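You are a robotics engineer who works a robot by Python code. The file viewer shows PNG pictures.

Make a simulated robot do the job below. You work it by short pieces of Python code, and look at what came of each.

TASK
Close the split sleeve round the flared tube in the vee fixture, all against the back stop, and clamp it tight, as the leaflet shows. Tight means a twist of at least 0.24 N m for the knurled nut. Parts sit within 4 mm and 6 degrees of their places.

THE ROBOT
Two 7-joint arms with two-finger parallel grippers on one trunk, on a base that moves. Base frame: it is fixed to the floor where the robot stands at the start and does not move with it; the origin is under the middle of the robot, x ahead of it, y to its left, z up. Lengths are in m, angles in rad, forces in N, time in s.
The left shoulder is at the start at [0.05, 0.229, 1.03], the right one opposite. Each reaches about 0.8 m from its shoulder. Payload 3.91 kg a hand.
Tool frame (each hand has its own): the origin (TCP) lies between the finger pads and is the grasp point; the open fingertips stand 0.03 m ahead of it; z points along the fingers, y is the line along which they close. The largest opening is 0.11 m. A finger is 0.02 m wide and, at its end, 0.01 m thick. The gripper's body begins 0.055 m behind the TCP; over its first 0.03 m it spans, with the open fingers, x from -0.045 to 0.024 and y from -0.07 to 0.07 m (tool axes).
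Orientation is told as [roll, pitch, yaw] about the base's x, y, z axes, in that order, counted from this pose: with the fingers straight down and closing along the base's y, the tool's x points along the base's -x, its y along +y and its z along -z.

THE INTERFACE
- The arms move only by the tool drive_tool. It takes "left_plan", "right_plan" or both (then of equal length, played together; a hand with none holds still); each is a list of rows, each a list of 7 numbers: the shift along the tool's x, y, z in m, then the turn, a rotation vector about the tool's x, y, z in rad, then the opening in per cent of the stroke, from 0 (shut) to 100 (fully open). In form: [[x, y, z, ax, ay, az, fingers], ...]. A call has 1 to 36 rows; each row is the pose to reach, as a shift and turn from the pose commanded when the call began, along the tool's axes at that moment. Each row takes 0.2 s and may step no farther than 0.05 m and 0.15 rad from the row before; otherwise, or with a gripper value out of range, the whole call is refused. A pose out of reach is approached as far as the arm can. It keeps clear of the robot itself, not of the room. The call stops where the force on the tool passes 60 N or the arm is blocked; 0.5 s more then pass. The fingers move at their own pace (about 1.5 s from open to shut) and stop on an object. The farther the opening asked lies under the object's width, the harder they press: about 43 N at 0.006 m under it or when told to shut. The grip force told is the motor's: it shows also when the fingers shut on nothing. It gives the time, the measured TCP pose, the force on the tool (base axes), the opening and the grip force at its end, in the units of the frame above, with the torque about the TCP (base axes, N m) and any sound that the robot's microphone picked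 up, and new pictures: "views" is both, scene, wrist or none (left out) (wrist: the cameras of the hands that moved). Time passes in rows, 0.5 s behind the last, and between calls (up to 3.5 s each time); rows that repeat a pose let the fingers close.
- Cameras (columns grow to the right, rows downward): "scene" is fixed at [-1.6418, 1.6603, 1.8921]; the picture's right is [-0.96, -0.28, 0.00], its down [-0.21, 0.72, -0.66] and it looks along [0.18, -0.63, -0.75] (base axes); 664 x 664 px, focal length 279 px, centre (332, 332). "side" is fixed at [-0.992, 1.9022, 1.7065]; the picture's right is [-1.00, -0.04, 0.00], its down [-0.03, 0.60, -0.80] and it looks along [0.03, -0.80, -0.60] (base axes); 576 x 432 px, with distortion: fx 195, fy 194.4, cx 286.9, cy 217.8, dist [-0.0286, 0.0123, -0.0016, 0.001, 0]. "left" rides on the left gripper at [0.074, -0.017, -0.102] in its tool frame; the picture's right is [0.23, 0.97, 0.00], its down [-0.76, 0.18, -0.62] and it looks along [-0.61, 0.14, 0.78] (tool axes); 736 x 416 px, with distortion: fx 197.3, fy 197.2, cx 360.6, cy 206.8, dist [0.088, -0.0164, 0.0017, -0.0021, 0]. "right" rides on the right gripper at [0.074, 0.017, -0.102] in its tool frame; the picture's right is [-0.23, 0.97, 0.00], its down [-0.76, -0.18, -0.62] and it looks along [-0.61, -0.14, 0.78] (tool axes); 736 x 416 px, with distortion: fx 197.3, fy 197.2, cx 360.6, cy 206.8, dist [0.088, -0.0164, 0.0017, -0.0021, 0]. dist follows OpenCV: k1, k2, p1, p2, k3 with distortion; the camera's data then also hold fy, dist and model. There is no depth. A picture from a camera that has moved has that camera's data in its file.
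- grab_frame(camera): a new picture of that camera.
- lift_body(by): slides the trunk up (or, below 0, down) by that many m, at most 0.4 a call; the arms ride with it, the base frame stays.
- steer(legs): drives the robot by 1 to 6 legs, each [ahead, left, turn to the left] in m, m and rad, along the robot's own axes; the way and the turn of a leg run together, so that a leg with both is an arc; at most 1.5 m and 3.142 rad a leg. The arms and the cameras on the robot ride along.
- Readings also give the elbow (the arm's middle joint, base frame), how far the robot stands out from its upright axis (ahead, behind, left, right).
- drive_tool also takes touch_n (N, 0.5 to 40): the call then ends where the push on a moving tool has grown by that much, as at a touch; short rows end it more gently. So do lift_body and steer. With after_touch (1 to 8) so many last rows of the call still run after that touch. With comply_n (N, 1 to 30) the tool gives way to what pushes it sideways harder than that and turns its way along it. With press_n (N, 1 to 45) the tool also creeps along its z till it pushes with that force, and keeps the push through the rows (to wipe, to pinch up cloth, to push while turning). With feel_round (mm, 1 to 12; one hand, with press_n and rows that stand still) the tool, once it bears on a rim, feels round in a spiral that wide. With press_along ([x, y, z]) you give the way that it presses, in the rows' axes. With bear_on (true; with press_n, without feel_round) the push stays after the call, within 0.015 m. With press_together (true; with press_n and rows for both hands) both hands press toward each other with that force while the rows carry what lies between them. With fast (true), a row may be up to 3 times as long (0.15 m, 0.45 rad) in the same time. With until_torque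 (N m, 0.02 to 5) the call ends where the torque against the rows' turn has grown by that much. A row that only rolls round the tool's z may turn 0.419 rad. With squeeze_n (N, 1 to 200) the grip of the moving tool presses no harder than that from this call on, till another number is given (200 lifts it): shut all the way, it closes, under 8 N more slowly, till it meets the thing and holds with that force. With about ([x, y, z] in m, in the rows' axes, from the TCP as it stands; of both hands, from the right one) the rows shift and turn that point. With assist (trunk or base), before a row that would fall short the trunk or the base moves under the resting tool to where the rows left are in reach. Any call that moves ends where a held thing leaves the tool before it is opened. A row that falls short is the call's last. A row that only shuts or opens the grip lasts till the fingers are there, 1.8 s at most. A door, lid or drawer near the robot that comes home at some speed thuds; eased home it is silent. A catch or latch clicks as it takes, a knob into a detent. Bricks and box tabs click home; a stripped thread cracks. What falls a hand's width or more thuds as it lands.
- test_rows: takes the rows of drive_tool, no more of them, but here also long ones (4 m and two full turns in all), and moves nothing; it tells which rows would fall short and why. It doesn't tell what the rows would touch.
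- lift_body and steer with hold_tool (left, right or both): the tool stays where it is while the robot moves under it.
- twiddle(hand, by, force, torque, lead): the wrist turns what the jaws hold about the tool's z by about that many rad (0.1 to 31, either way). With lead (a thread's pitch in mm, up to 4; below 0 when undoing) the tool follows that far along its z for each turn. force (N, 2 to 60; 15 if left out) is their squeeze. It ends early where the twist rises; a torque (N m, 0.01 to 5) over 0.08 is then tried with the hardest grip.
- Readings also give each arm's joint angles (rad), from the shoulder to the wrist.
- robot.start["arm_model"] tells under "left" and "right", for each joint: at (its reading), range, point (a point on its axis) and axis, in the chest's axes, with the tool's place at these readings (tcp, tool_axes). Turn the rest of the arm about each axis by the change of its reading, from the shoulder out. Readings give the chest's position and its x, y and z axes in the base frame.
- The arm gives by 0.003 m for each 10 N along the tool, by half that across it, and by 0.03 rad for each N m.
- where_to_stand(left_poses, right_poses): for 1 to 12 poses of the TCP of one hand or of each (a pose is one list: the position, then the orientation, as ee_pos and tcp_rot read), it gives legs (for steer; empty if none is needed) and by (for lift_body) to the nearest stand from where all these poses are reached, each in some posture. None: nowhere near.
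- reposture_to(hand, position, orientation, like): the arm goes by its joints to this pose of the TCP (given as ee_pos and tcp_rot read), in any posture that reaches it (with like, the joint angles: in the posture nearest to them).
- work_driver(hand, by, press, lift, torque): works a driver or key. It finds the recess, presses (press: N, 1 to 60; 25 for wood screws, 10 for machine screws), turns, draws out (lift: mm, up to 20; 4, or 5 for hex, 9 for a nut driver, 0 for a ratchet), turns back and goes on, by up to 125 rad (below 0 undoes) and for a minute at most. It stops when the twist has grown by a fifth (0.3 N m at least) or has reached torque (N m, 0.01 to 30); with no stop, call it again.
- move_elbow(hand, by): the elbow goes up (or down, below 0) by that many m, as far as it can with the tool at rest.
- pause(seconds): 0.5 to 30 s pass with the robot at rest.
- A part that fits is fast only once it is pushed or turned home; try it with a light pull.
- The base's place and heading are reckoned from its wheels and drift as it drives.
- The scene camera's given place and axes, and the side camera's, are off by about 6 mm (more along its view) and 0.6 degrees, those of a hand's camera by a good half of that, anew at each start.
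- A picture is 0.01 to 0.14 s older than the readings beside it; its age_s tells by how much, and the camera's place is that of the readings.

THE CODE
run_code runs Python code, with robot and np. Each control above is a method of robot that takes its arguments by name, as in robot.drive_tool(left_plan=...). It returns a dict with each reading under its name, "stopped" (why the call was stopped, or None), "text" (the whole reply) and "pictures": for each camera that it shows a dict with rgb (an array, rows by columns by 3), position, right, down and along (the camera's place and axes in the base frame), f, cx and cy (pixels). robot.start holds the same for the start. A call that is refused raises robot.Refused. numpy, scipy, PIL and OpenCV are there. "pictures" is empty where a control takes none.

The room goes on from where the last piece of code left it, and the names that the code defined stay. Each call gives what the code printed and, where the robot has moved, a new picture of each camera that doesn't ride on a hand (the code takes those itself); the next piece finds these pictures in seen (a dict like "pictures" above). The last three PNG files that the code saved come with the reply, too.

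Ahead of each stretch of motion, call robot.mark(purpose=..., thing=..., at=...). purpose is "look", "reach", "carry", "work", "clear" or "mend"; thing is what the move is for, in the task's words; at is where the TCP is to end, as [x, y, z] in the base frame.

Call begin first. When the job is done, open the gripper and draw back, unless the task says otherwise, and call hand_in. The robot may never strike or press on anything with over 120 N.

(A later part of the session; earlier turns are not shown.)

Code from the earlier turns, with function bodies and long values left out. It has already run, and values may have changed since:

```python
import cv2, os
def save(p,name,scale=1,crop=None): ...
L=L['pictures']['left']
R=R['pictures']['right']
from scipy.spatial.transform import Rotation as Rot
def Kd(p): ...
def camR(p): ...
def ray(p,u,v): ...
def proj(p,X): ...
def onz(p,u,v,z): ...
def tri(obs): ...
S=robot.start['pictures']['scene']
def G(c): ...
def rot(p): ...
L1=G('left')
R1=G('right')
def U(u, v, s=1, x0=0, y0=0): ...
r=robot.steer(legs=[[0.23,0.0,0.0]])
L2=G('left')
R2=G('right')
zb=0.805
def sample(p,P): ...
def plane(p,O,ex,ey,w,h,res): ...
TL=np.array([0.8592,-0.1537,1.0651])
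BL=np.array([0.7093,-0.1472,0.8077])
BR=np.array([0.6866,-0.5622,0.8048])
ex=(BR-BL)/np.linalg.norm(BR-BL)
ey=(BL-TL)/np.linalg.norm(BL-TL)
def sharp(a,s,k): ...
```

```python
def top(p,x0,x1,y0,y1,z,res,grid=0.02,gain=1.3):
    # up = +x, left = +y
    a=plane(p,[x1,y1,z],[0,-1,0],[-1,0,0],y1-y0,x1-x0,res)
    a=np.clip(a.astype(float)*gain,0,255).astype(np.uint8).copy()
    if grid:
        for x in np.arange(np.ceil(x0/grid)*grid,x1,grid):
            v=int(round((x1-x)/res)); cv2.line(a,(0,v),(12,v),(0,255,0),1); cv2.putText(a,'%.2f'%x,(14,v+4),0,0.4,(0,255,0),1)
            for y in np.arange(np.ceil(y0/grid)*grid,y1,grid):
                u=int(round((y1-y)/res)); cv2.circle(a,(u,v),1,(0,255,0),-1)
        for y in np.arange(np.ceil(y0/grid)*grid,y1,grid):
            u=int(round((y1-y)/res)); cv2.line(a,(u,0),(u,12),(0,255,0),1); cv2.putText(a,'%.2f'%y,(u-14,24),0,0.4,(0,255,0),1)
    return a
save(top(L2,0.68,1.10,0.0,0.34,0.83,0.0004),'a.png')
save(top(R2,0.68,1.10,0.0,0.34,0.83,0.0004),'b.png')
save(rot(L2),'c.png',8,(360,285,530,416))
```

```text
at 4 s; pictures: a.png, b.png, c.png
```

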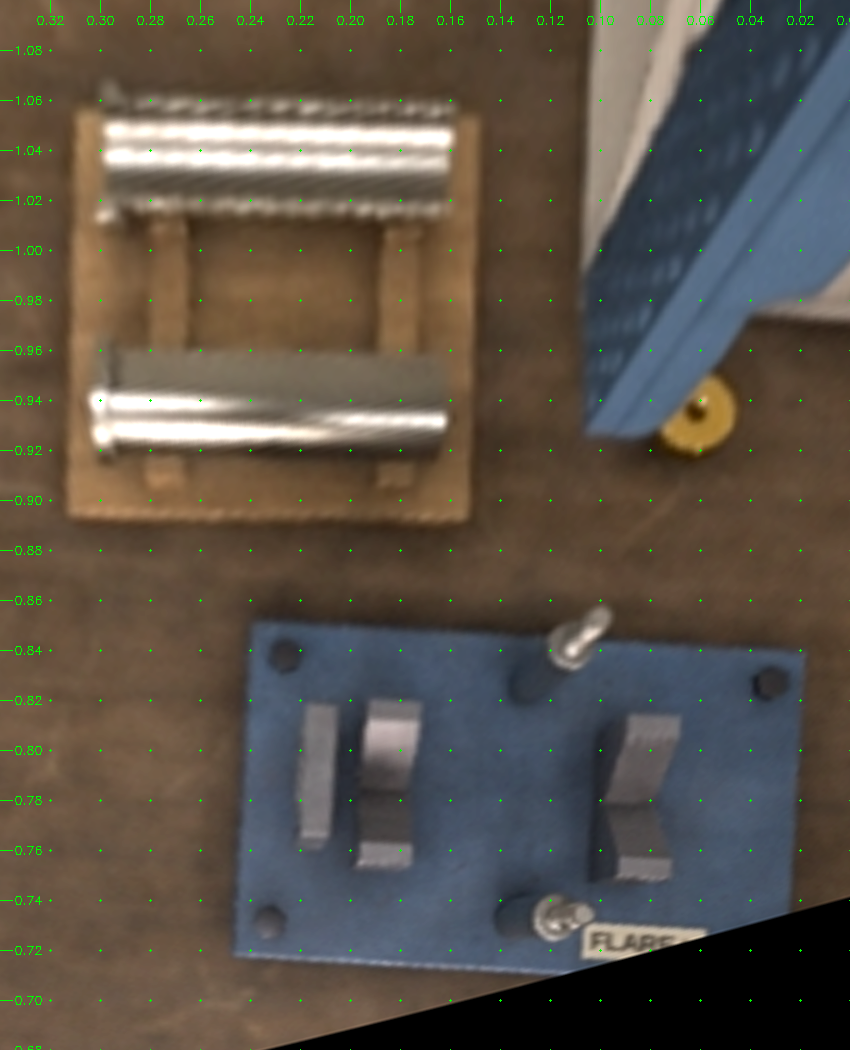

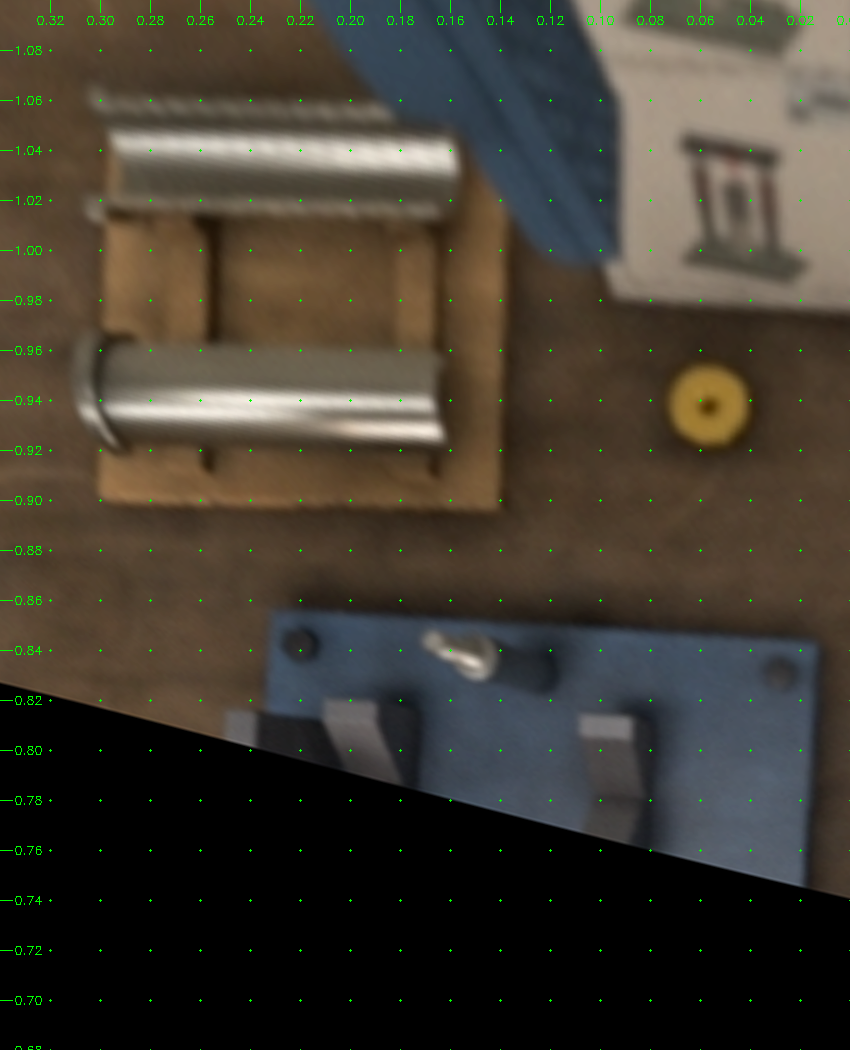

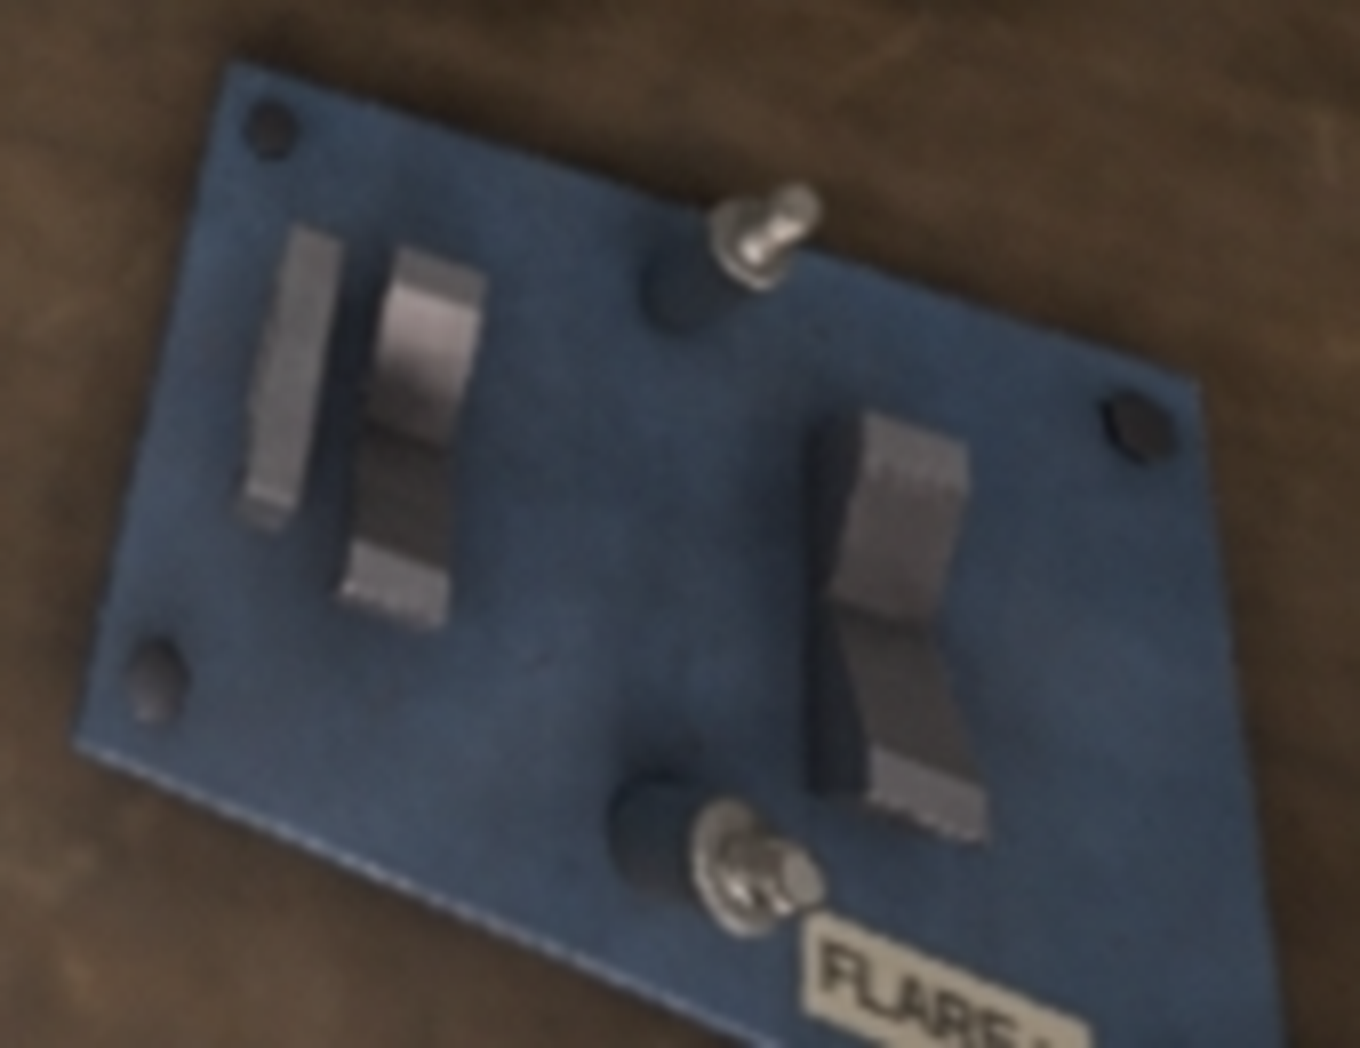

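```python
from scipy.interpolate import PchipInterpolator
from scipy.spatial.transform import Slerp
R0=np.diag([-1.,1,-1])
def Rm(rpy): return Rot.from_euler('xyz',rpy).as_matrix()@R0
def rpy(Rx): return Rot.from_matrix(Rx@R0.T).as_euler('xyz')
def Y(deg): return Rm([0,0,np.radians(deg)])
ST={}
def upd(r):
    for k,v in r.items():
        if k not in('pictures','text'): ST[k]=v
    return r
upd(r)
OPEN={'left':100.,'right':100.}
def pose(h): return np.array(ST[h+'_ee_pos'],float),Rm(ST[h+'_tcp_rot'])
def path(h,wps,step=0.042,ang=0.135,n=None,start=None,ease=True):
    """wps: (pos,R,gap in m or None). gives a list of (pos,R,per cent)"""
    p0,Q0=start if start is not None else pose(h)
    P=[p0];Q=[Q0];O=[OPEN[h]]
    for w in wps:
        P.append(np.array(w[0],float));Q.append(Q[-1] if w[1] is None else w[1]);O.append(O[-1] if len(w)<3 or w[2] is None else min(100,w[2]/0.11*100))
    A=[Rot.from_matrix(Q[i].T@Q[i+1]).magnitude() for i in range(len(Q)-1)]
    c=[max(np.linalg.norm(P[i+1]-P[i])/step,A[i]/ang,0.3) for i in range(len(A))]
    s=np.r_[0,np.cumsum(c)]
    fp=PchipInterpolator(s,np.array(P));sl=Slerp(s,Rot.from_matrix(np.array(Q)))
    ss=np.linspace(0,s[-1],2001);pp=fp(ss);qq=sl(ss)
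    dc=np.maximum(np.maximum(np.linalg.norm(np.diff(pp,axis=0),axis=1)/step,(qq[:-1].inv()*qq[1:]).magnitude()/ang),1e-7)
    cc=np.r_[0,np.cumsum(dc)]
    def prof(N):
        w=np.ones(N)
        if ease and N>=4: w[0]=0.55;w[-1]=0.35;w[-2]=0.75
        return np.cumsum(w)/w.sum()
    N=n or max(1,int(np.ceil(cc[-1])))
    if not n:
        while np.diff(np.r_[0,prof(N)]).max()*cc[-1]>1.05: N+=1
    t=np.clip(np.interp(prof(N)*cc[-1],cc,ss),0,s[-1])
    return [(fp(x),sl(x).as_matrix(),float(np.interp(x,s,O))) for x in t]
def rows(h,pts,start=None):
    p0,Q0=start if start is not None else pose(h)
    return [[*map(float,Q0.T@(p-p0)),*map(float,Rot.from_matrix(Q0.T@Q).as_rotvec()),float(np.clip(o,0,100))] for p,Q,o in pts]
def brief(r,h):
    print('t',r['clock'],'stopped:',r['stopped'])
    for k in ['ee_pos','tcp_rot','contact_force','torque','finger_gap','grip_force','joint angles','elbow']: print(' ',h,k,r[h+'_'+k])
    print('  chest',r['chest position'])
    ex=[l for l in r['text'].split('\n') if not l.startswith(('left_','right_','clock','trunk tr','robot x','stands out','chest'))]
    if ex: print('  ',ex)
def go(h,wps,test=False,kw={},**k):
    pts=path(h,wps,**k);rw=rows(h,pts)
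    if test:
        print(len(rw),'rows:',robot.test_rows(**{h+'_plan':rw[:36]})['text']);return
    r=upd(robot.drive_tool(**{h+'_plan':rw},views='none',**kw));OPEN[h]=rw[-1][6];brief(r,h);return r
def test(h,wps):
    rw=rows(h,[(np.array(w[0],float),w[1],OPEN[h]) for w in wps])
    print(robot.test_rows(**{h+'_plan':rw})['text'])
PICS={}
def snap(h,name):
    p=G(h);p['tcp']=pose(h);p['hand']=h;PICS[name]=p;return p
L2['tcp']=pose('left');R2['tcp']=pose('right');L2['hand']='left';R2['hand']='right';PICS['L2']=L2;PICS['R2']=R2
test('left',[([0.90,0.20,1.02],Y(40)),([1.037,0.23,0.95],Y(89)),([1.037,0.23,0.852],Y(89)),([1.037,0.23,0.95],Y(89)),([0.92,0.2,0.98],Y(0)),([0.78,0.14,0.98],Y(-92)),([0.78,0.14,0.87],Y(-92))])
```

```text
left hand would fall short: row 2, 3, 4, 5 (row 2: joint 1, 2 at its end (1 is at the shoulder); short by 0.08 m and 0.419 rad; another posture of the arm reaches the last pose; with assist the robot looks for a place from which the rows are in reach)
at 4 s; pictures: scene, side
```

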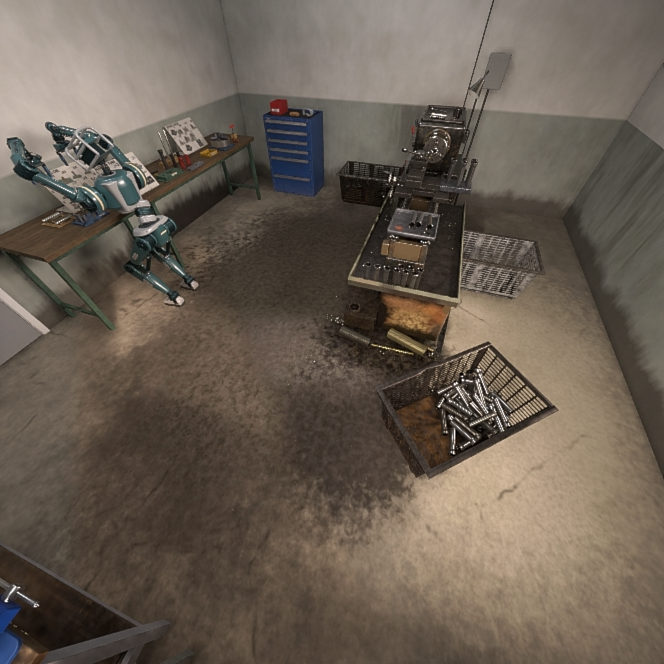

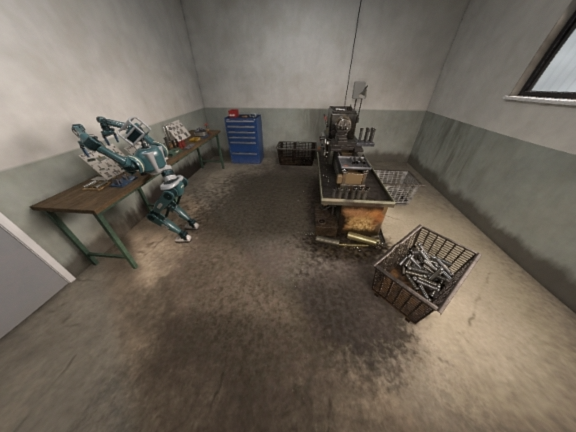

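```python
from scipy.optimize import least_squares
AM=robot.start['arm_model']
def fk(h,q,full=False):
    m=AM[h];Rr=np.eye(3);t=np.zeros(3);pts=[]
    for i in range(7):
        a=np.array(m['axis'][i]);a=a/np.linalg.norm(a);p=np.array(m['point'][i])
        pts.append(Rr@p+t)
        Ri=Rot.from_rotvec(a*(q[i]-m['at'][i])).as_matrix()
        t=t+Rr@(p-Ri@p);Rr=Rr@Ri
    T=np.array(m['tool_axes']).T
    out=(Rr@np.array(m['tcp'])+t,Rr@T)
    return out+(np.array(pts),) if full else out
def chest(): return np.array(ST['chest position']),np.array(ST['chest axes']).T
def ik(h,p,Q,q0,ch=None,wmid=0.0,wq=0.003):
    c,C=ch or chest();pl=C.T@(np.array(p)-c);Ql=C.T@Q
    rg=np.array(AM[h]['range']);q0=np.clip(q0,rg[:,0]+1e-3,rg[:,1]-1e-3)
    def f(q):
        a,B=fk(h,q);return np.r_[(a-pl),0.3*Rot.from_matrix(Ql.T@B).as_rotvec(),wq*(q-q0),wmid*((q-rg.mean(1))/(rg[:,1]-rg[:,0])*2)**3]
    s=least_squares(f,q0,bounds=(rg[:,0],rg[:,1]));e=np.linalg.norm(s.fun[:6])
    return s.x,e,C@fk(h,s.x,True)[2][3]+c
rng=np.random.default_rng(0)
def allik(h,p,Q,n=30,ch=None):
    rg=np.array(AM[h]['range']);out=[]
    for i in range(n):
        q,e,el=ik(h,p,Q,rng.uniform(rg[:,0],rg[:,1]),ch=ch,wmid=0.003,wq=0.0001)
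        if e<0.002 and not any(np.abs(q-o[0]).max()<0.4 for o in out): out.append((q,e,el))
    return out
for p,Q in [([1.037,0.23,0.852],Y(89)),([0.78,0.14,0.87],Y(-92)),([0.92,0.22,1.03],Y(45))]:
    print(p)
    for q,e,el in allik('left',p,Q): print('  ',q.round(2),el.round(2))
```

```text
[1.037, 0.23, 0.852]
   [ 1.69  0.47 -1.76  1.1  -1.42  1.5  -0.97] [0.78 0.39 1.06]
   [ 2.03 -0.4   2.53  1.1  -2.35 -1.18  1.23] [0.76 0.15 1.14]
   [ 1.16 -0.4   0.61  1.1   2.34  2.   -1.92] [0.77 0.15 0.93]
   [ 1.65  0.47 -1.67  1.1   1.66 -1.54  2.17] [0.78 0.39 1.05]
   [ 2.03 -0.4   2.53  1.1   0.79  1.18 -1.91] [0.76 0.15 1.14]
[0.78, 0.14, 0.87]
   [-1.01  2.57  1.1   2.21  1.88 -1.19 -0.14] [0.73 0.42 1.16]
   [ 1.84  0.65 -1.74  2.21  1.74 -1.45 -0.08] [0.75 0.44 1.09]
   [-1.01  2.57  1.1   2.21 -1.26  1.19  3.  ] [0.73 0.42 1.17]
   [ 2.11  0.58 -2.03  2.21 -1.27  1.21  3.  ] [0.73 0.42 1.16]
[0.92, 0.22, 1.03]
   [-0.83  2.54  1.1   1.54  2.16 -1.59  1.58] [0.7  0.42 1.2 ]
   [ 2.14  0.65 -1.79  1.54  2.02 -1.72  1.66] [0.72 0.44 1.17]
   [ 2.19  0.64 -1.85  1.54 -1.09  1.69 -1.5 ] [0.71 0.43 1.18]
   [-0.8   2.56  1.05  1.54 -0.95  1.57 -1.57] [0.7  0.42 1.21]
at 4 s; pictures: none, as the robot has not moved
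```

```python
q0=np.array(ST['left_joint angles'])
tp=[0.88,0.25,1.05]
q1,e,el=ik('left',tp,Y(30),np.array([2.14,0.65,-1.79,1.54,2.02,-1.72,1.4]));print(q1,e,el)
c,C=chest()
for t in np.linspace(0,1,9):
    a,B,pts=fk('left',q0+(q1-q0)*t,True);print((C@a+c).round(3),(C@B)[:,2].round(2),(C@pts[3]+c).round(2))
```

```text
[ 2.2183  0.7809 -1.7695  1.6805  2.054  -1.7825  1.4267] 1.0556208497222752e-05 [0.6858 0.4678 1.1679]
[0.8   0.257 1.159] [ 0.  0. -1.] [0.57 0.44 1.28]
[0.781 0.368 1.173] [ 0.13 -0.12 -0.98] [0.5  0.49 1.24]
[0.76  0.447 1.146] [ 0.21 -0.28 -0.94] [0.46 0.53 1.18]
[0.762 0.478 1.095] [ 0.23 -0.45 -0.86] [0.46 0.56 1.11]
[0.79  0.462 1.048] [ 0.17 -0.58 -0.8 ] [0.5  0.57 1.05]
[0.828 0.408 1.023] [ 0.06 -0.62 -0.78] [0.56 0.57 1.03]
[0.858 0.339 1.021] [-0.05 -0.53 -0.84] [0.62 0.55 1.04]
[0.873 0.28  1.031] [-0.08 -0.32 -0.94] [0.67 0.51 1.09]
[0.88 0.25 1.05] [-0.  0. -1.] [0.69 0.47 1.17]
at 4 s; pictures: none, as the robot has not moved
```

```python
robot.mark(purpose='reach',thing='lower half of the split sleeve',at=[1.037,0.23,0.852])
r=upd(robot.reposture_to(hand='left',position=[0.86,0.23,1.03],orientation=[0,0,float(np.radians(30))],like=[float(x) for x in q1]));brief(r,'left')
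p=snap('left','L3');save(rot(p),'l.png',2)
```

```text
t 9.6 stopped: None
  left ee_pos [0.8613, 0.2307, 1.0296]
  left tcp_rot [-0.002, 0.003, 0.522]
  left contact_force [0.1, -0.1, -0.3]
  left torque [-0.01, -0.02, 0.01]
  left finger_gap 0.1102
  left grip_force 0.0
  left joint angles [2.168, 0.792, -1.723, 1.796, 2.044, -1.747, 1.534]
  left elbow [0.6908, 0.4698, 1.1587]
  chest [0.4481, 0.033, 1.0303]
at 10 s; pictures: scene, side, l.png
```

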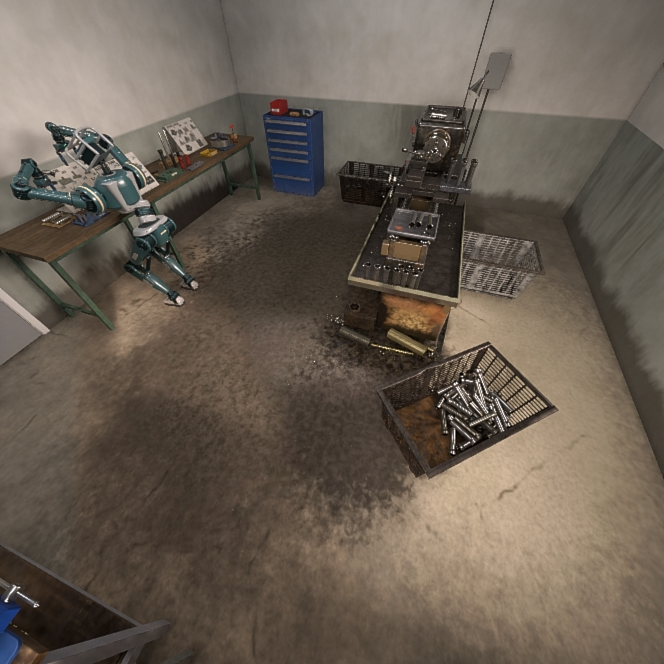

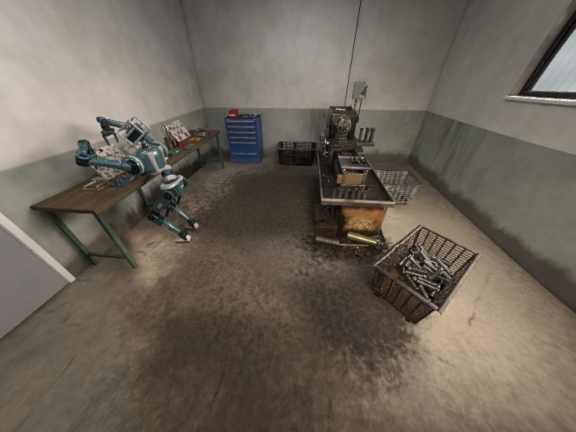

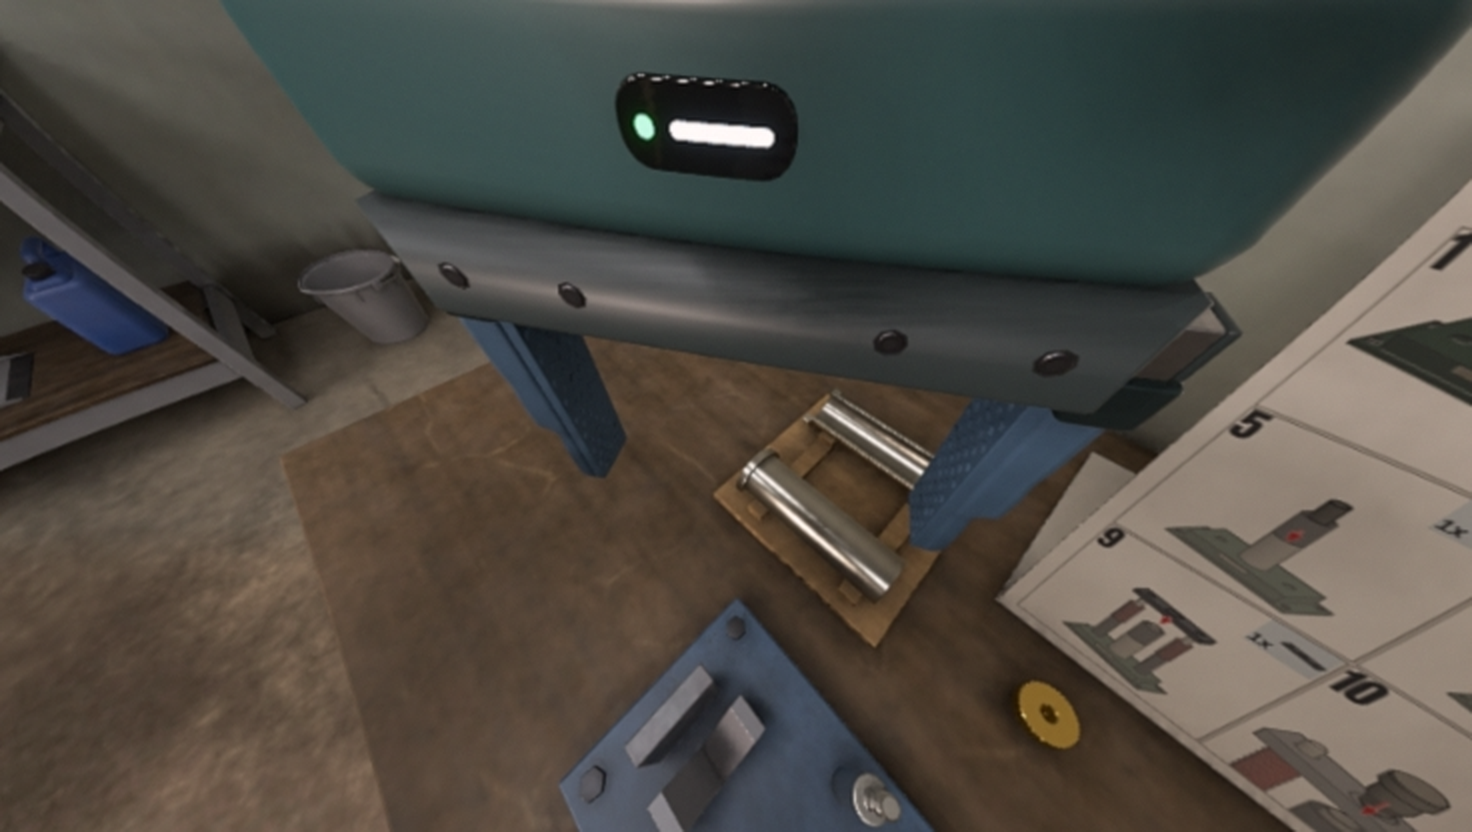

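```python
w=[([0.98,0.23,0.985],Y(70),0.08),([1.037,0.23,0.915],Y(89),0.068)]
test('left',[(a,b) for a,b,c in w]+[([1.037,0.23,0.852],Y(89))])
go('left',w)
p=snap('left','L4');save(rot(p),'l.png',2)
save(top(p,0.88,1.10,0.10,0.34,0.835,0.0002,grid=0.01),'a.png')
```

```text
every row is in reach
t 12.1 stopped: None
  left ee_pos [1.0361, 0.2308, 0.9145]
  left tcp_rot [0.0, -0.003, 1.557]
  left contact_force [-0.6, -0.4, 0.4]
  left torque [0.01, 0.07, -0.03]
  left finger_gap 0.0679
  left grip_force 0.0
  left joint angles [1.881, 0.435, -1.923, 1.068, 1.916, -1.524, 2.131]
  left elbow [0.7754, 0.377, 1.1122]
  chest [0.4486, 0.0335, 1.0329]
   ["left joints allow a turn about the tool's z of: [5.061, -0.873]"]
at 12 s; pictures: scene, side, l.png, a.png
```

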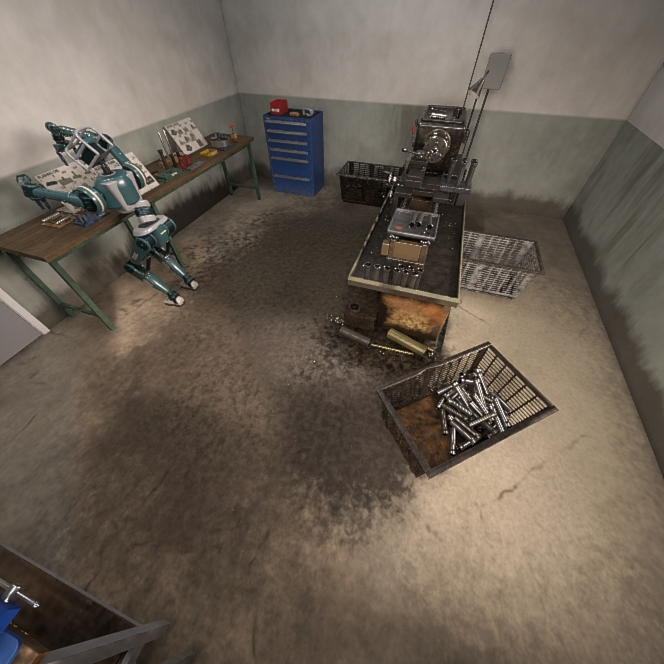

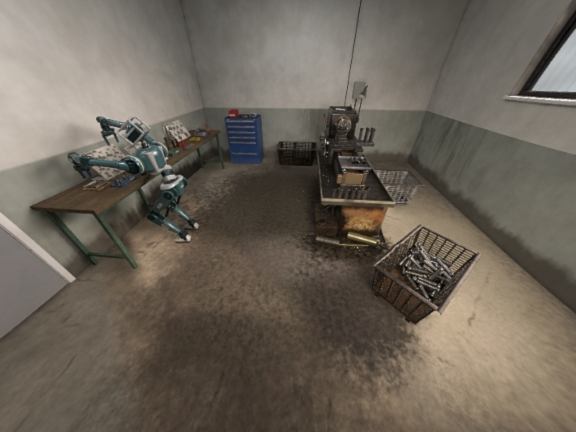

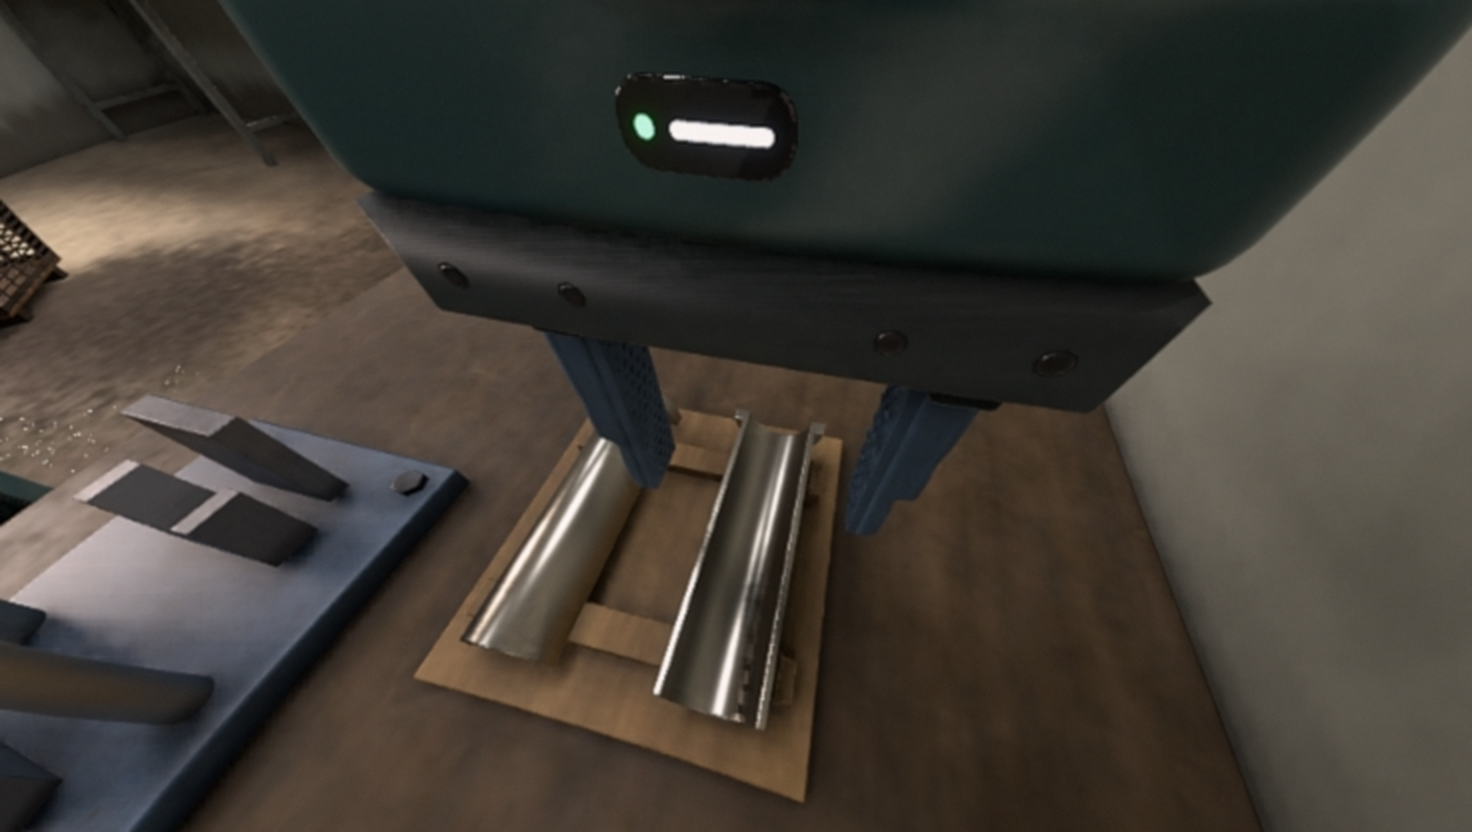

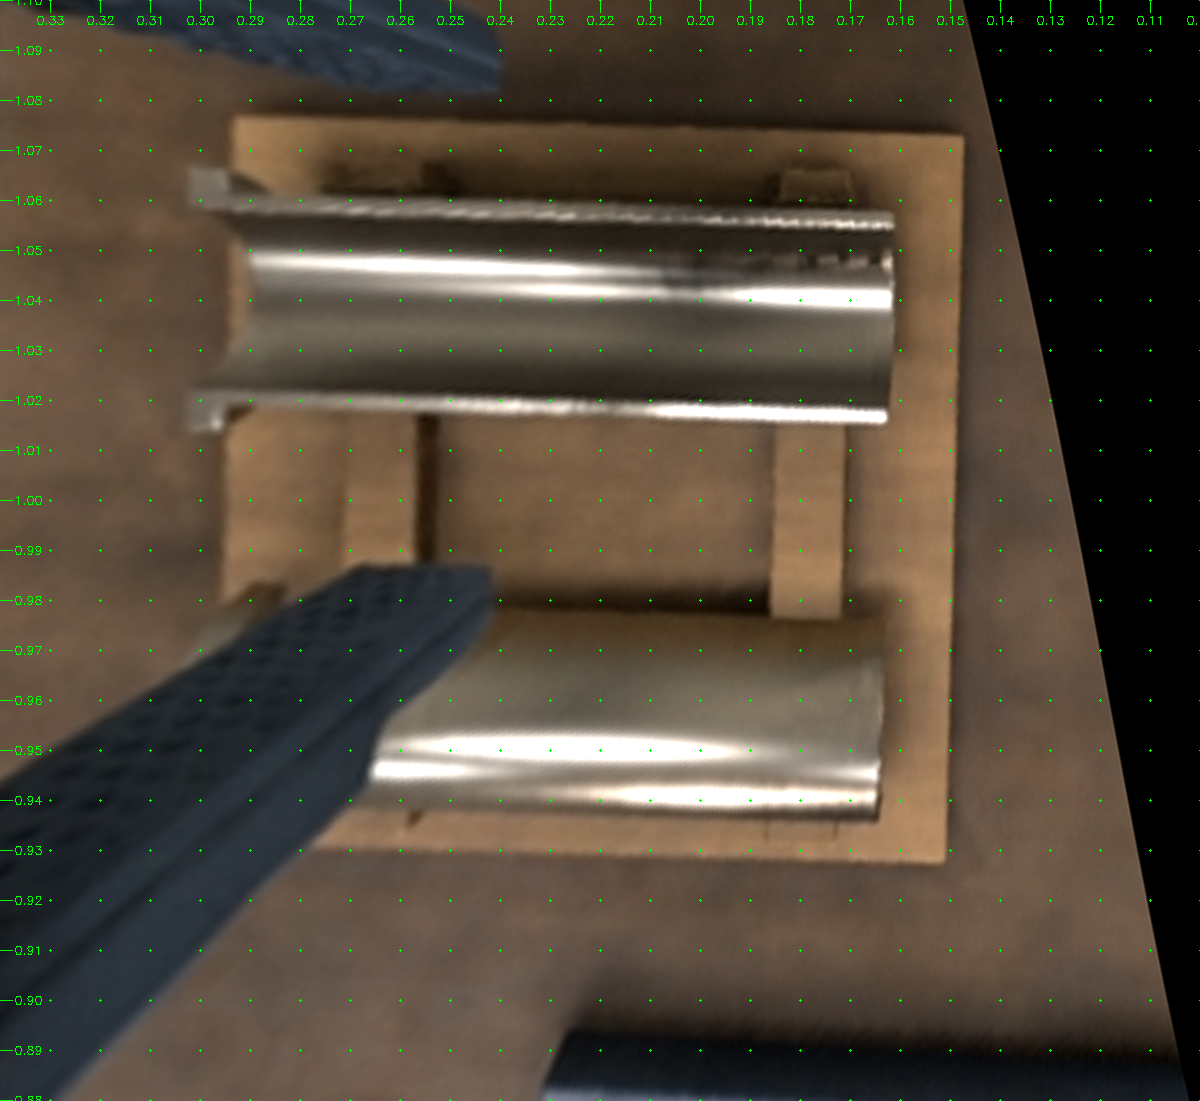

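```python
def zoom(p,name,x0,y0,w=170,h=130,s=8,gain=1.3,pts=None):
    a=cv2.resize(rot(p)[y0:y0+h,x0:x0+w],None,fx=s,fy=s,interpolation=cv2.INTER_CUBIC)
    a=np.clip(255*(a/255.)**(1/gain),0,255).astype(np.uint8).copy()
    if pts is not None:
        for uv in proj(p,pts):
            u=(735-uv[0]-x0+.5)*s-.5;v=(415-uv[1]-y0+.5)*s-.5
            if abs(u)<5000 and abs(v)<5000: cv2.circle(a,(int(round(u)),int(round(v))),2,(255,0,0),-1)
    save(a,name)
L3=PICS['L3'];L4=PICS['L4']
zoom(L4,'a.png',290,190,170,190,6)
zoom(L3,'b.png',340,185,170,150,8)
zoom(L4,'c.png',20,180,260,190,5)
```

```text
at 12 s; pictures: a.png, b.png, c.png
```

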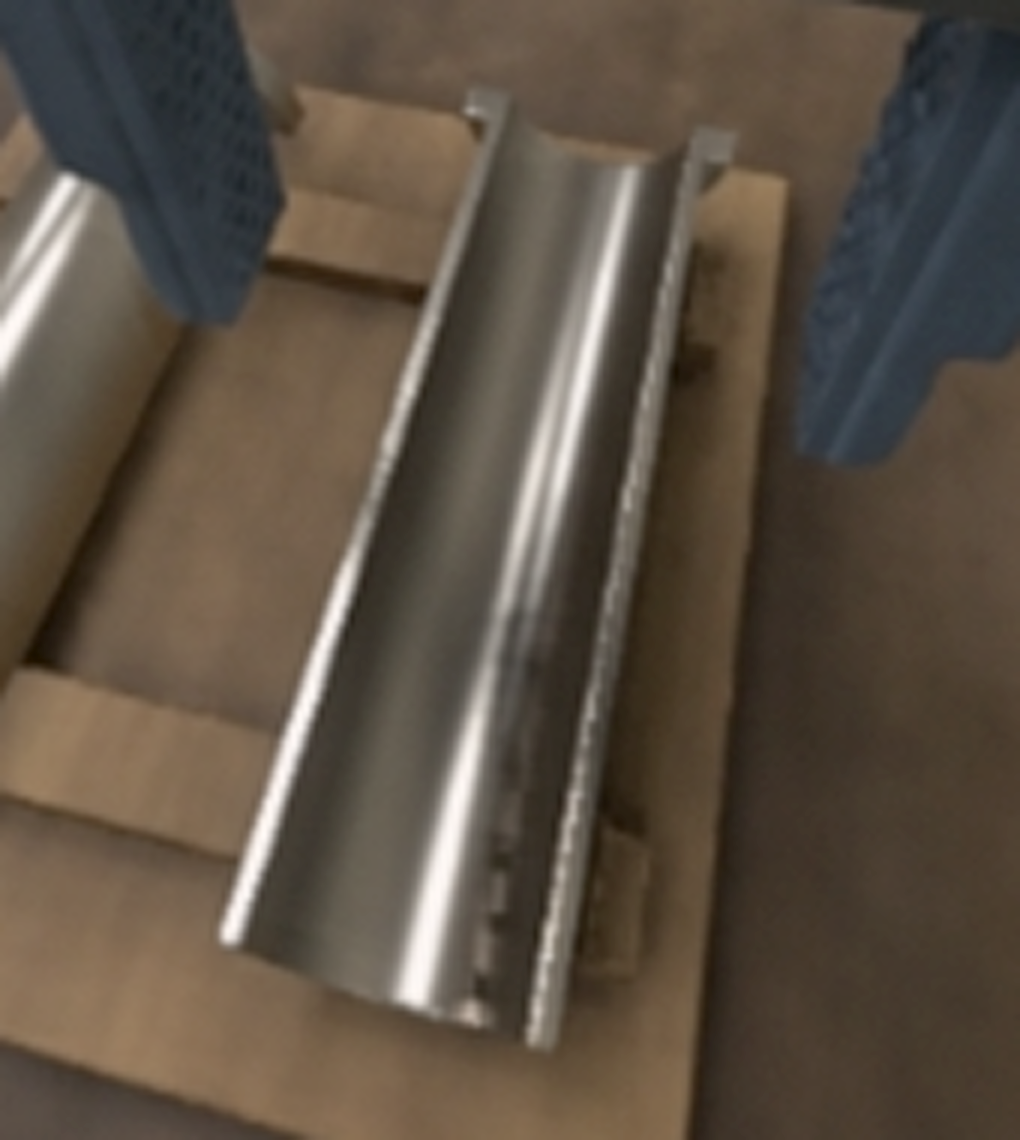

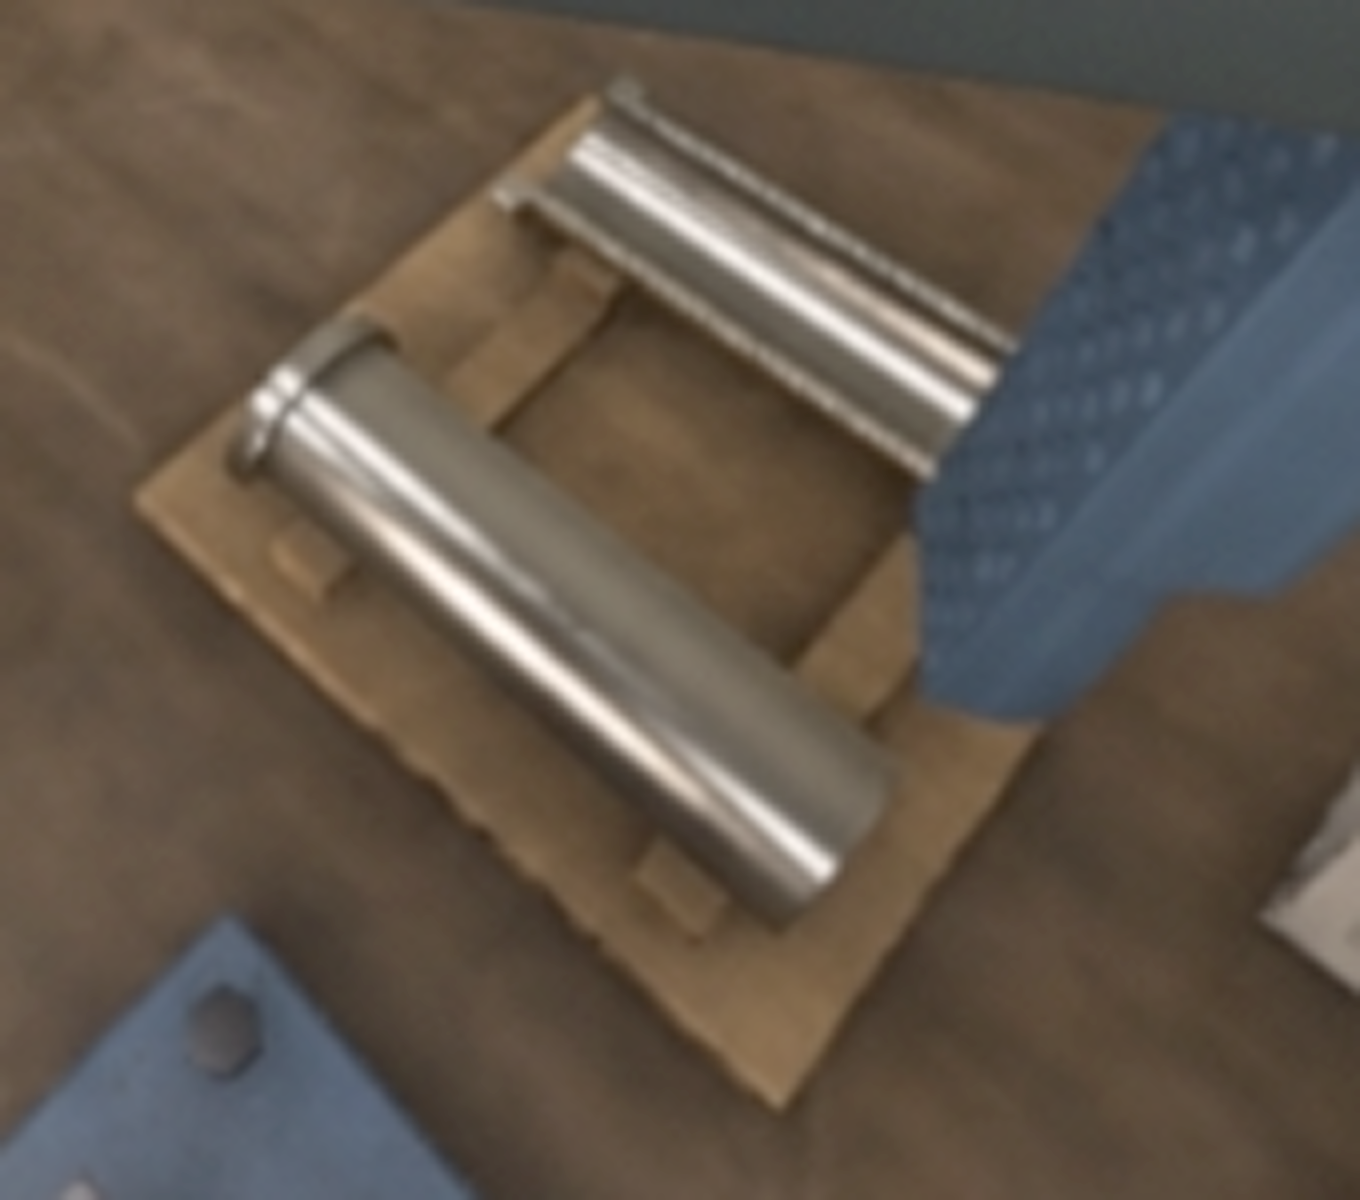

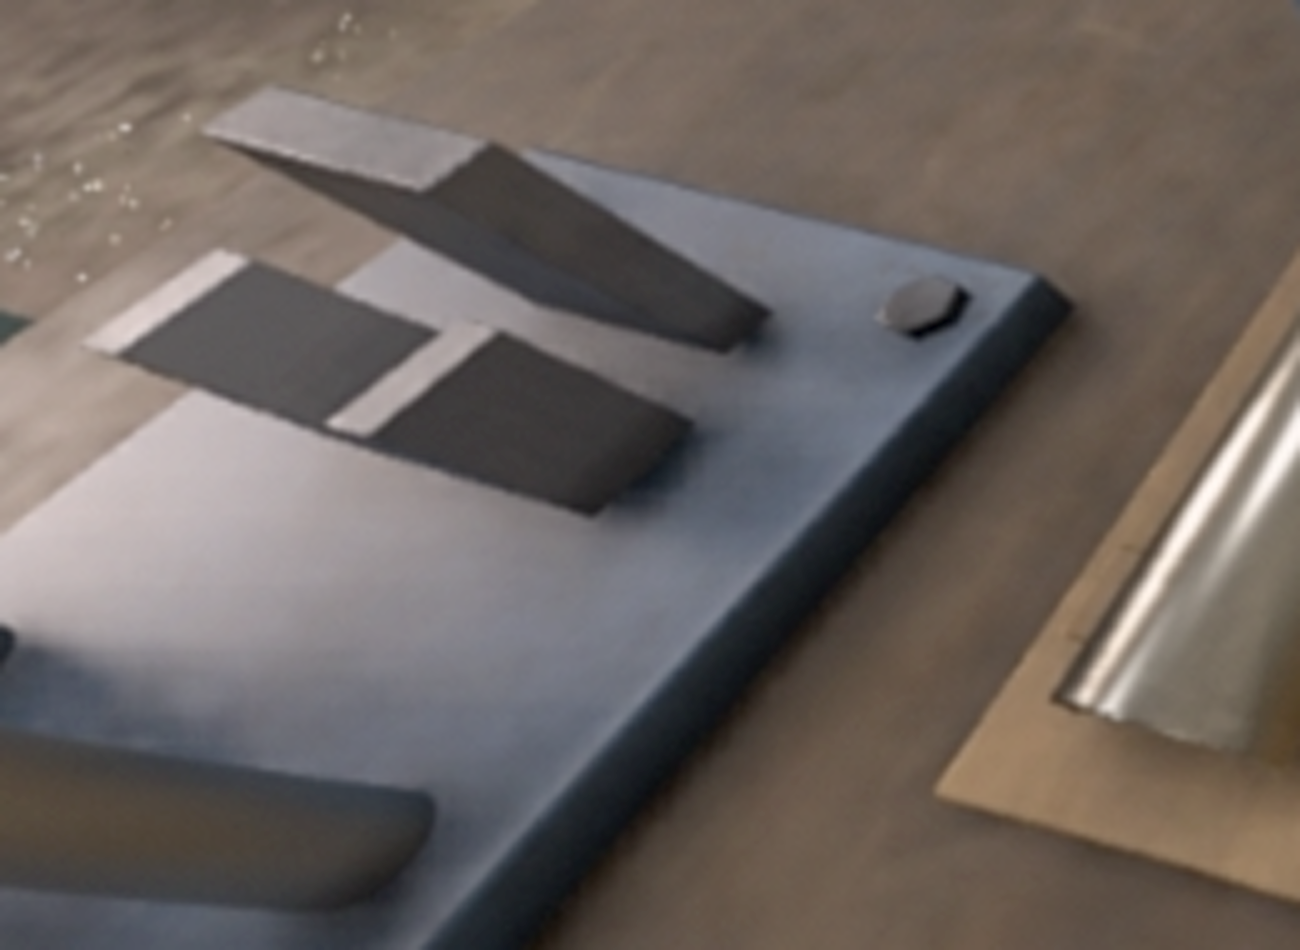

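```python
OBS={}
def ob(nm,pic,u,v,s,x0=0,y0=0): OBS.setdefault(nm,{})[pic]=U(u,v,s,x0,y0)
a4=(6,290,190);b3=(8,340,185);c4=(5,20,180);l2=(9,350,195);c2=(8,360,285)
ob('lipN','L4',487,100,*a4);ob('lipN','L3',515,193,*b3);ob('lipN','L2',258,254,*l2)
ob('lipF','L4',714,145,*a4);ob('lipF','L3',624,92,*b3);ob('lipF','L2',294,128,*l2)
ob('endN','L4',230,945,*a4);ob('endN','L2',738,343,*l2)
ob('endF','L4',541,1049,*a4);ob('endF','L2',752,230,*l2)
ob('rackFR','L4',935,793,*c4);ob('rackFR','L3',778,1108,*b3);ob('rackFR','L2',745,790,*l2)
ob('rackBR','L4',804,801,2);ob('rackBR','L2',787,243,*l2)
ob('rackBL','L4',787,177,*a4);ob('rackBL','L2',247,140,*l2)
ob('rackFL','L3',132,497,*b3);ob('rackFL','L2',92,627,*l2)
ob('fixBL','L4',1037,274,*c4);ob('fixBL','L3',228,912,*b3);ob('fixBL','L2',232,60,*c2)
ob('boltBL','L4',917,304,*c4);ob('boltBL','L3',226,1030,*b3);ob('boltBL','L2',272,128,*c2)
ob('stopBL','L4',492,142,*c4);ob('stopBL','L3',700,666,2);ob('stopBL','L2',294,225,*c2)
ob('stopBR','L4',424,190,*c4);ob('stopBR','L3',713,682,2);ob('stopBR','L2',346,240,*c2)
ob('stopFL','L4',271,87,*c4);ob('stopFL','L3',626,746,2);ob('stopFL','L2',246,482,*c2)
ob('stopFR','L4',199,131,*c4);ob('stopFR','L3',638,763,2);ob('stopFR','L2',299,500,*c2)
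ob('v1BL','L4',499,331,*c4);ob('v1BL','L3',741,697,2);ob('v1BL','L2',400,245,*c2)
ob('v1BR','L4',366,437,*c4);ob('v1BR','L3',765,729,2);ob('v1BR','L2',488,272,*c2)
ob('v1FL','L4',220,249,*c4);ob('v1FL','L3',647,810,2);ob('v1FL','L2',344,580,*c2)
ob('v1FR','L4',84,344,*c4);ob('v1FR','L2',446,612,*c2)
ob('nut','L3',1048,713,2);ob('nut','L2',1150,712,*l2)
ob('fixFL','L3',559,786,2);ob('fixFL','L2',76,738,*c2)
ob('studB','L3',891,808,2);ob('studB','L2',800,203,*c2)
CAL={'left':np.zeros(6),'right':np.zeros(6)}
def adj(p,cal=None,d=np.zeros(6)):
    cal=CAL[p['hand']] if cal is None else cal
    Rc=camR(p);q=dict(p);Q=p['tcp'][1];t=p['tcp'][0]
    pos=np.array(p['position'])+Q@cal[:3];Rc=Rc@Rot.from_rotvec(cal[3:]).as_matrix()
    D=Rot.from_rotvec(d[3:]).as_matrix();pos=t+D@(pos-t)+d[:3];Rc=D@Rc
    q['position']=pos;q['right'],q['down'],q['along']=Rc.T;return q
PD={}
def A(nm): return adj(PICS[nm],None,PD.get(nm,np.zeros(6)))
TOOLOBS=[]
def ba(verbose=True,sp=0.0007,sr=0.0025,loose={}):
    names=[n for n in OBS if len(OBS[n])>1];pics=sorted({k for n in names for k in OBS[n]})
    X0=[tri([(A(k),*uv) for k,uv in OBS[n].items()])[0] for n in names]
    x0=np.r_[CAL['left'],CAL['right'],np.zeros(6*len(pics)),np.ravel(X0)]
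    def f(x):
        cal={'left':x[:6],'right':x[6:12]};D=x[12:12+6*len(pics)].reshape(-1,6);X=x[12+6*len(pics):].reshape(-1,3)
        res=[x[0:3]/0.003,x[3:6]/0.006,x[6:9]/0.003,x[9:12]/0.006]
        for i,k in enumerate(pics):
            c=adj(PICS[k],cal[PICS[k]['hand']],D[i]);idx=[j for j,n in enumerate(names) if k in OBS[n]]
            res.append(((proj(c,X[idx])-np.array([OBS[names[j]][k] for j in idx]))/0.4).ravel())
            s=loose.get(k,1);res+= [D[i,:3]/sp/s,D[i,3:]/sr/s]
        for k,pt,uv,sg in TOOLOBS:
            p=PICS[k];c=adj(p,cal[p['hand']]);res.append((proj(c,p['tcp'][0]+p['tcp'][1]@np.array(pt))[0]-uv)/sg)
        return np.concatenate(res)
    s=least_squares(f,x0,loss='soft_l1',x_scale=0.001);x=s.x
    CAL['left']=x[:6];CAL['right']=x[6:12]
    for i,k in enumerate(pics): PD[k]=x[12+6*i:18+6*i]
    PT=dict(zip(names,x[12+6*len(pics):].reshape(-1,3)))
    if verbose:
        print('cal',CAL,'rms',np.sqrt(np.mean(s.fun**2)))
        for k in pics: print(k,PD[k])
        for n in names: print(n,PT[n],[round(float(np.linalg.norm(proj(A(k),PT[n])[0]-uv)),1) for k,uv in OBS[n].items()])
    return PT
PT=ba()
# fingertips seen in the tool frame
for uv in [(190,322),(232,326),(268,255),(797,455),(840,465),(880,462),(803,345)]:
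    o,d=ray(A('L4'),*U(*uv,*a4));t,Q=L4['tcp'];o=Q.T@(o-t);d=Q.T@d;print(uv,o+d*(0.03-o[2])/d[2])
```

```text
cal {'left': array([-0.002 ,  0.0009, -0.    , -0.0018,  0.0047,  0.002 ]), 'right': array([ 0., -0.,  0.,  0., -0., -0.])} rms 0.6025660662671423
L2 [-0.0003  0.0001  0.0002  0.0019 -0.0001  0.0013]
L3 [ 0.0007  0.     -0.0002 -0.0016 -0.0007 -0.0013]
L4 [-0.0002 -0.0001 -0.      0.      0.0007  0.0001]
lipN [1.0156 0.3009 0.8362] [0.2, 0.4, 0.9]
lipF [1.0605 0.3001 0.8357] [0.1, 0.2, 0.2]
endN [1.015  0.1646 0.8354] [0.1, 0.2]
endF [1.054  0.1633 0.8362] [0.0, 0.2]
rackFR [0.9045 0.1523 0.8054] [0.1, 0.2, 0.2]
rackBR [1.0737 0.1485 0.8076] [0.0, 0.2]
rackBL [1.0781 0.319  0.8043] [0.1, 0.2]
rackFL [0.9071 0.3218 0.8055] [0.2, 0.4]
fixBL [0.8584 0.2429 0.8139] [0.1, 0.3, 0.2]
boltBL [0.8437 0.2293 0.8186] [0.2, 0.3, 0.3]
stopBL [0.811  0.2229 0.8733] [0.2, 0.5, 0.2]
stopBR [0.8109 0.2123 0.8735] [0.2, 0.2, 0.3]
stopFL [0.7651 0.2252 0.8742] [0.1, 0.0, 0.1]
stopFR [0.7651 0.2149 0.8746] [0.5, 1.6, 0.3]
v1BL [0.8174 0.1984 0.8528] [0.2, 0.3, 0.1]
v1BR [0.8167 0.1791 0.8532] [0.1, 0.3, 0.3]
v1FL [0.7555 0.2024 0.8529] [0.1, 0.5, 0.9]
v1FR [0.7566 0.1828 0.8539] [0.0, 0.0]
nut [0.9469 0.0589 0.811 ] [0.2, 0.6]
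fixFL [0.7207 0.2498 0.8151] [0.2, 0.3]
studB [0.8308 0.1303 0.9134] [0.1, 0.2]
(190, 322) [0.0115 0.0384 0.03  ]
(232, 326) [0.0109 0.0331 0.03  ]
(268, 255) [0.0002 0.0324 0.03  ]
(797, 455) [ 0.0117 -0.0362  0.03  ]
(840, 465) [ 0.0117 -0.041   0.03  ]
(880, 462) [ 0.0103 -0.0454  0.03  ]
(803, 345) [-0.0025 -0.0359  0.03  ]
at 12 s; pictures: none, as the robot has not moved
```

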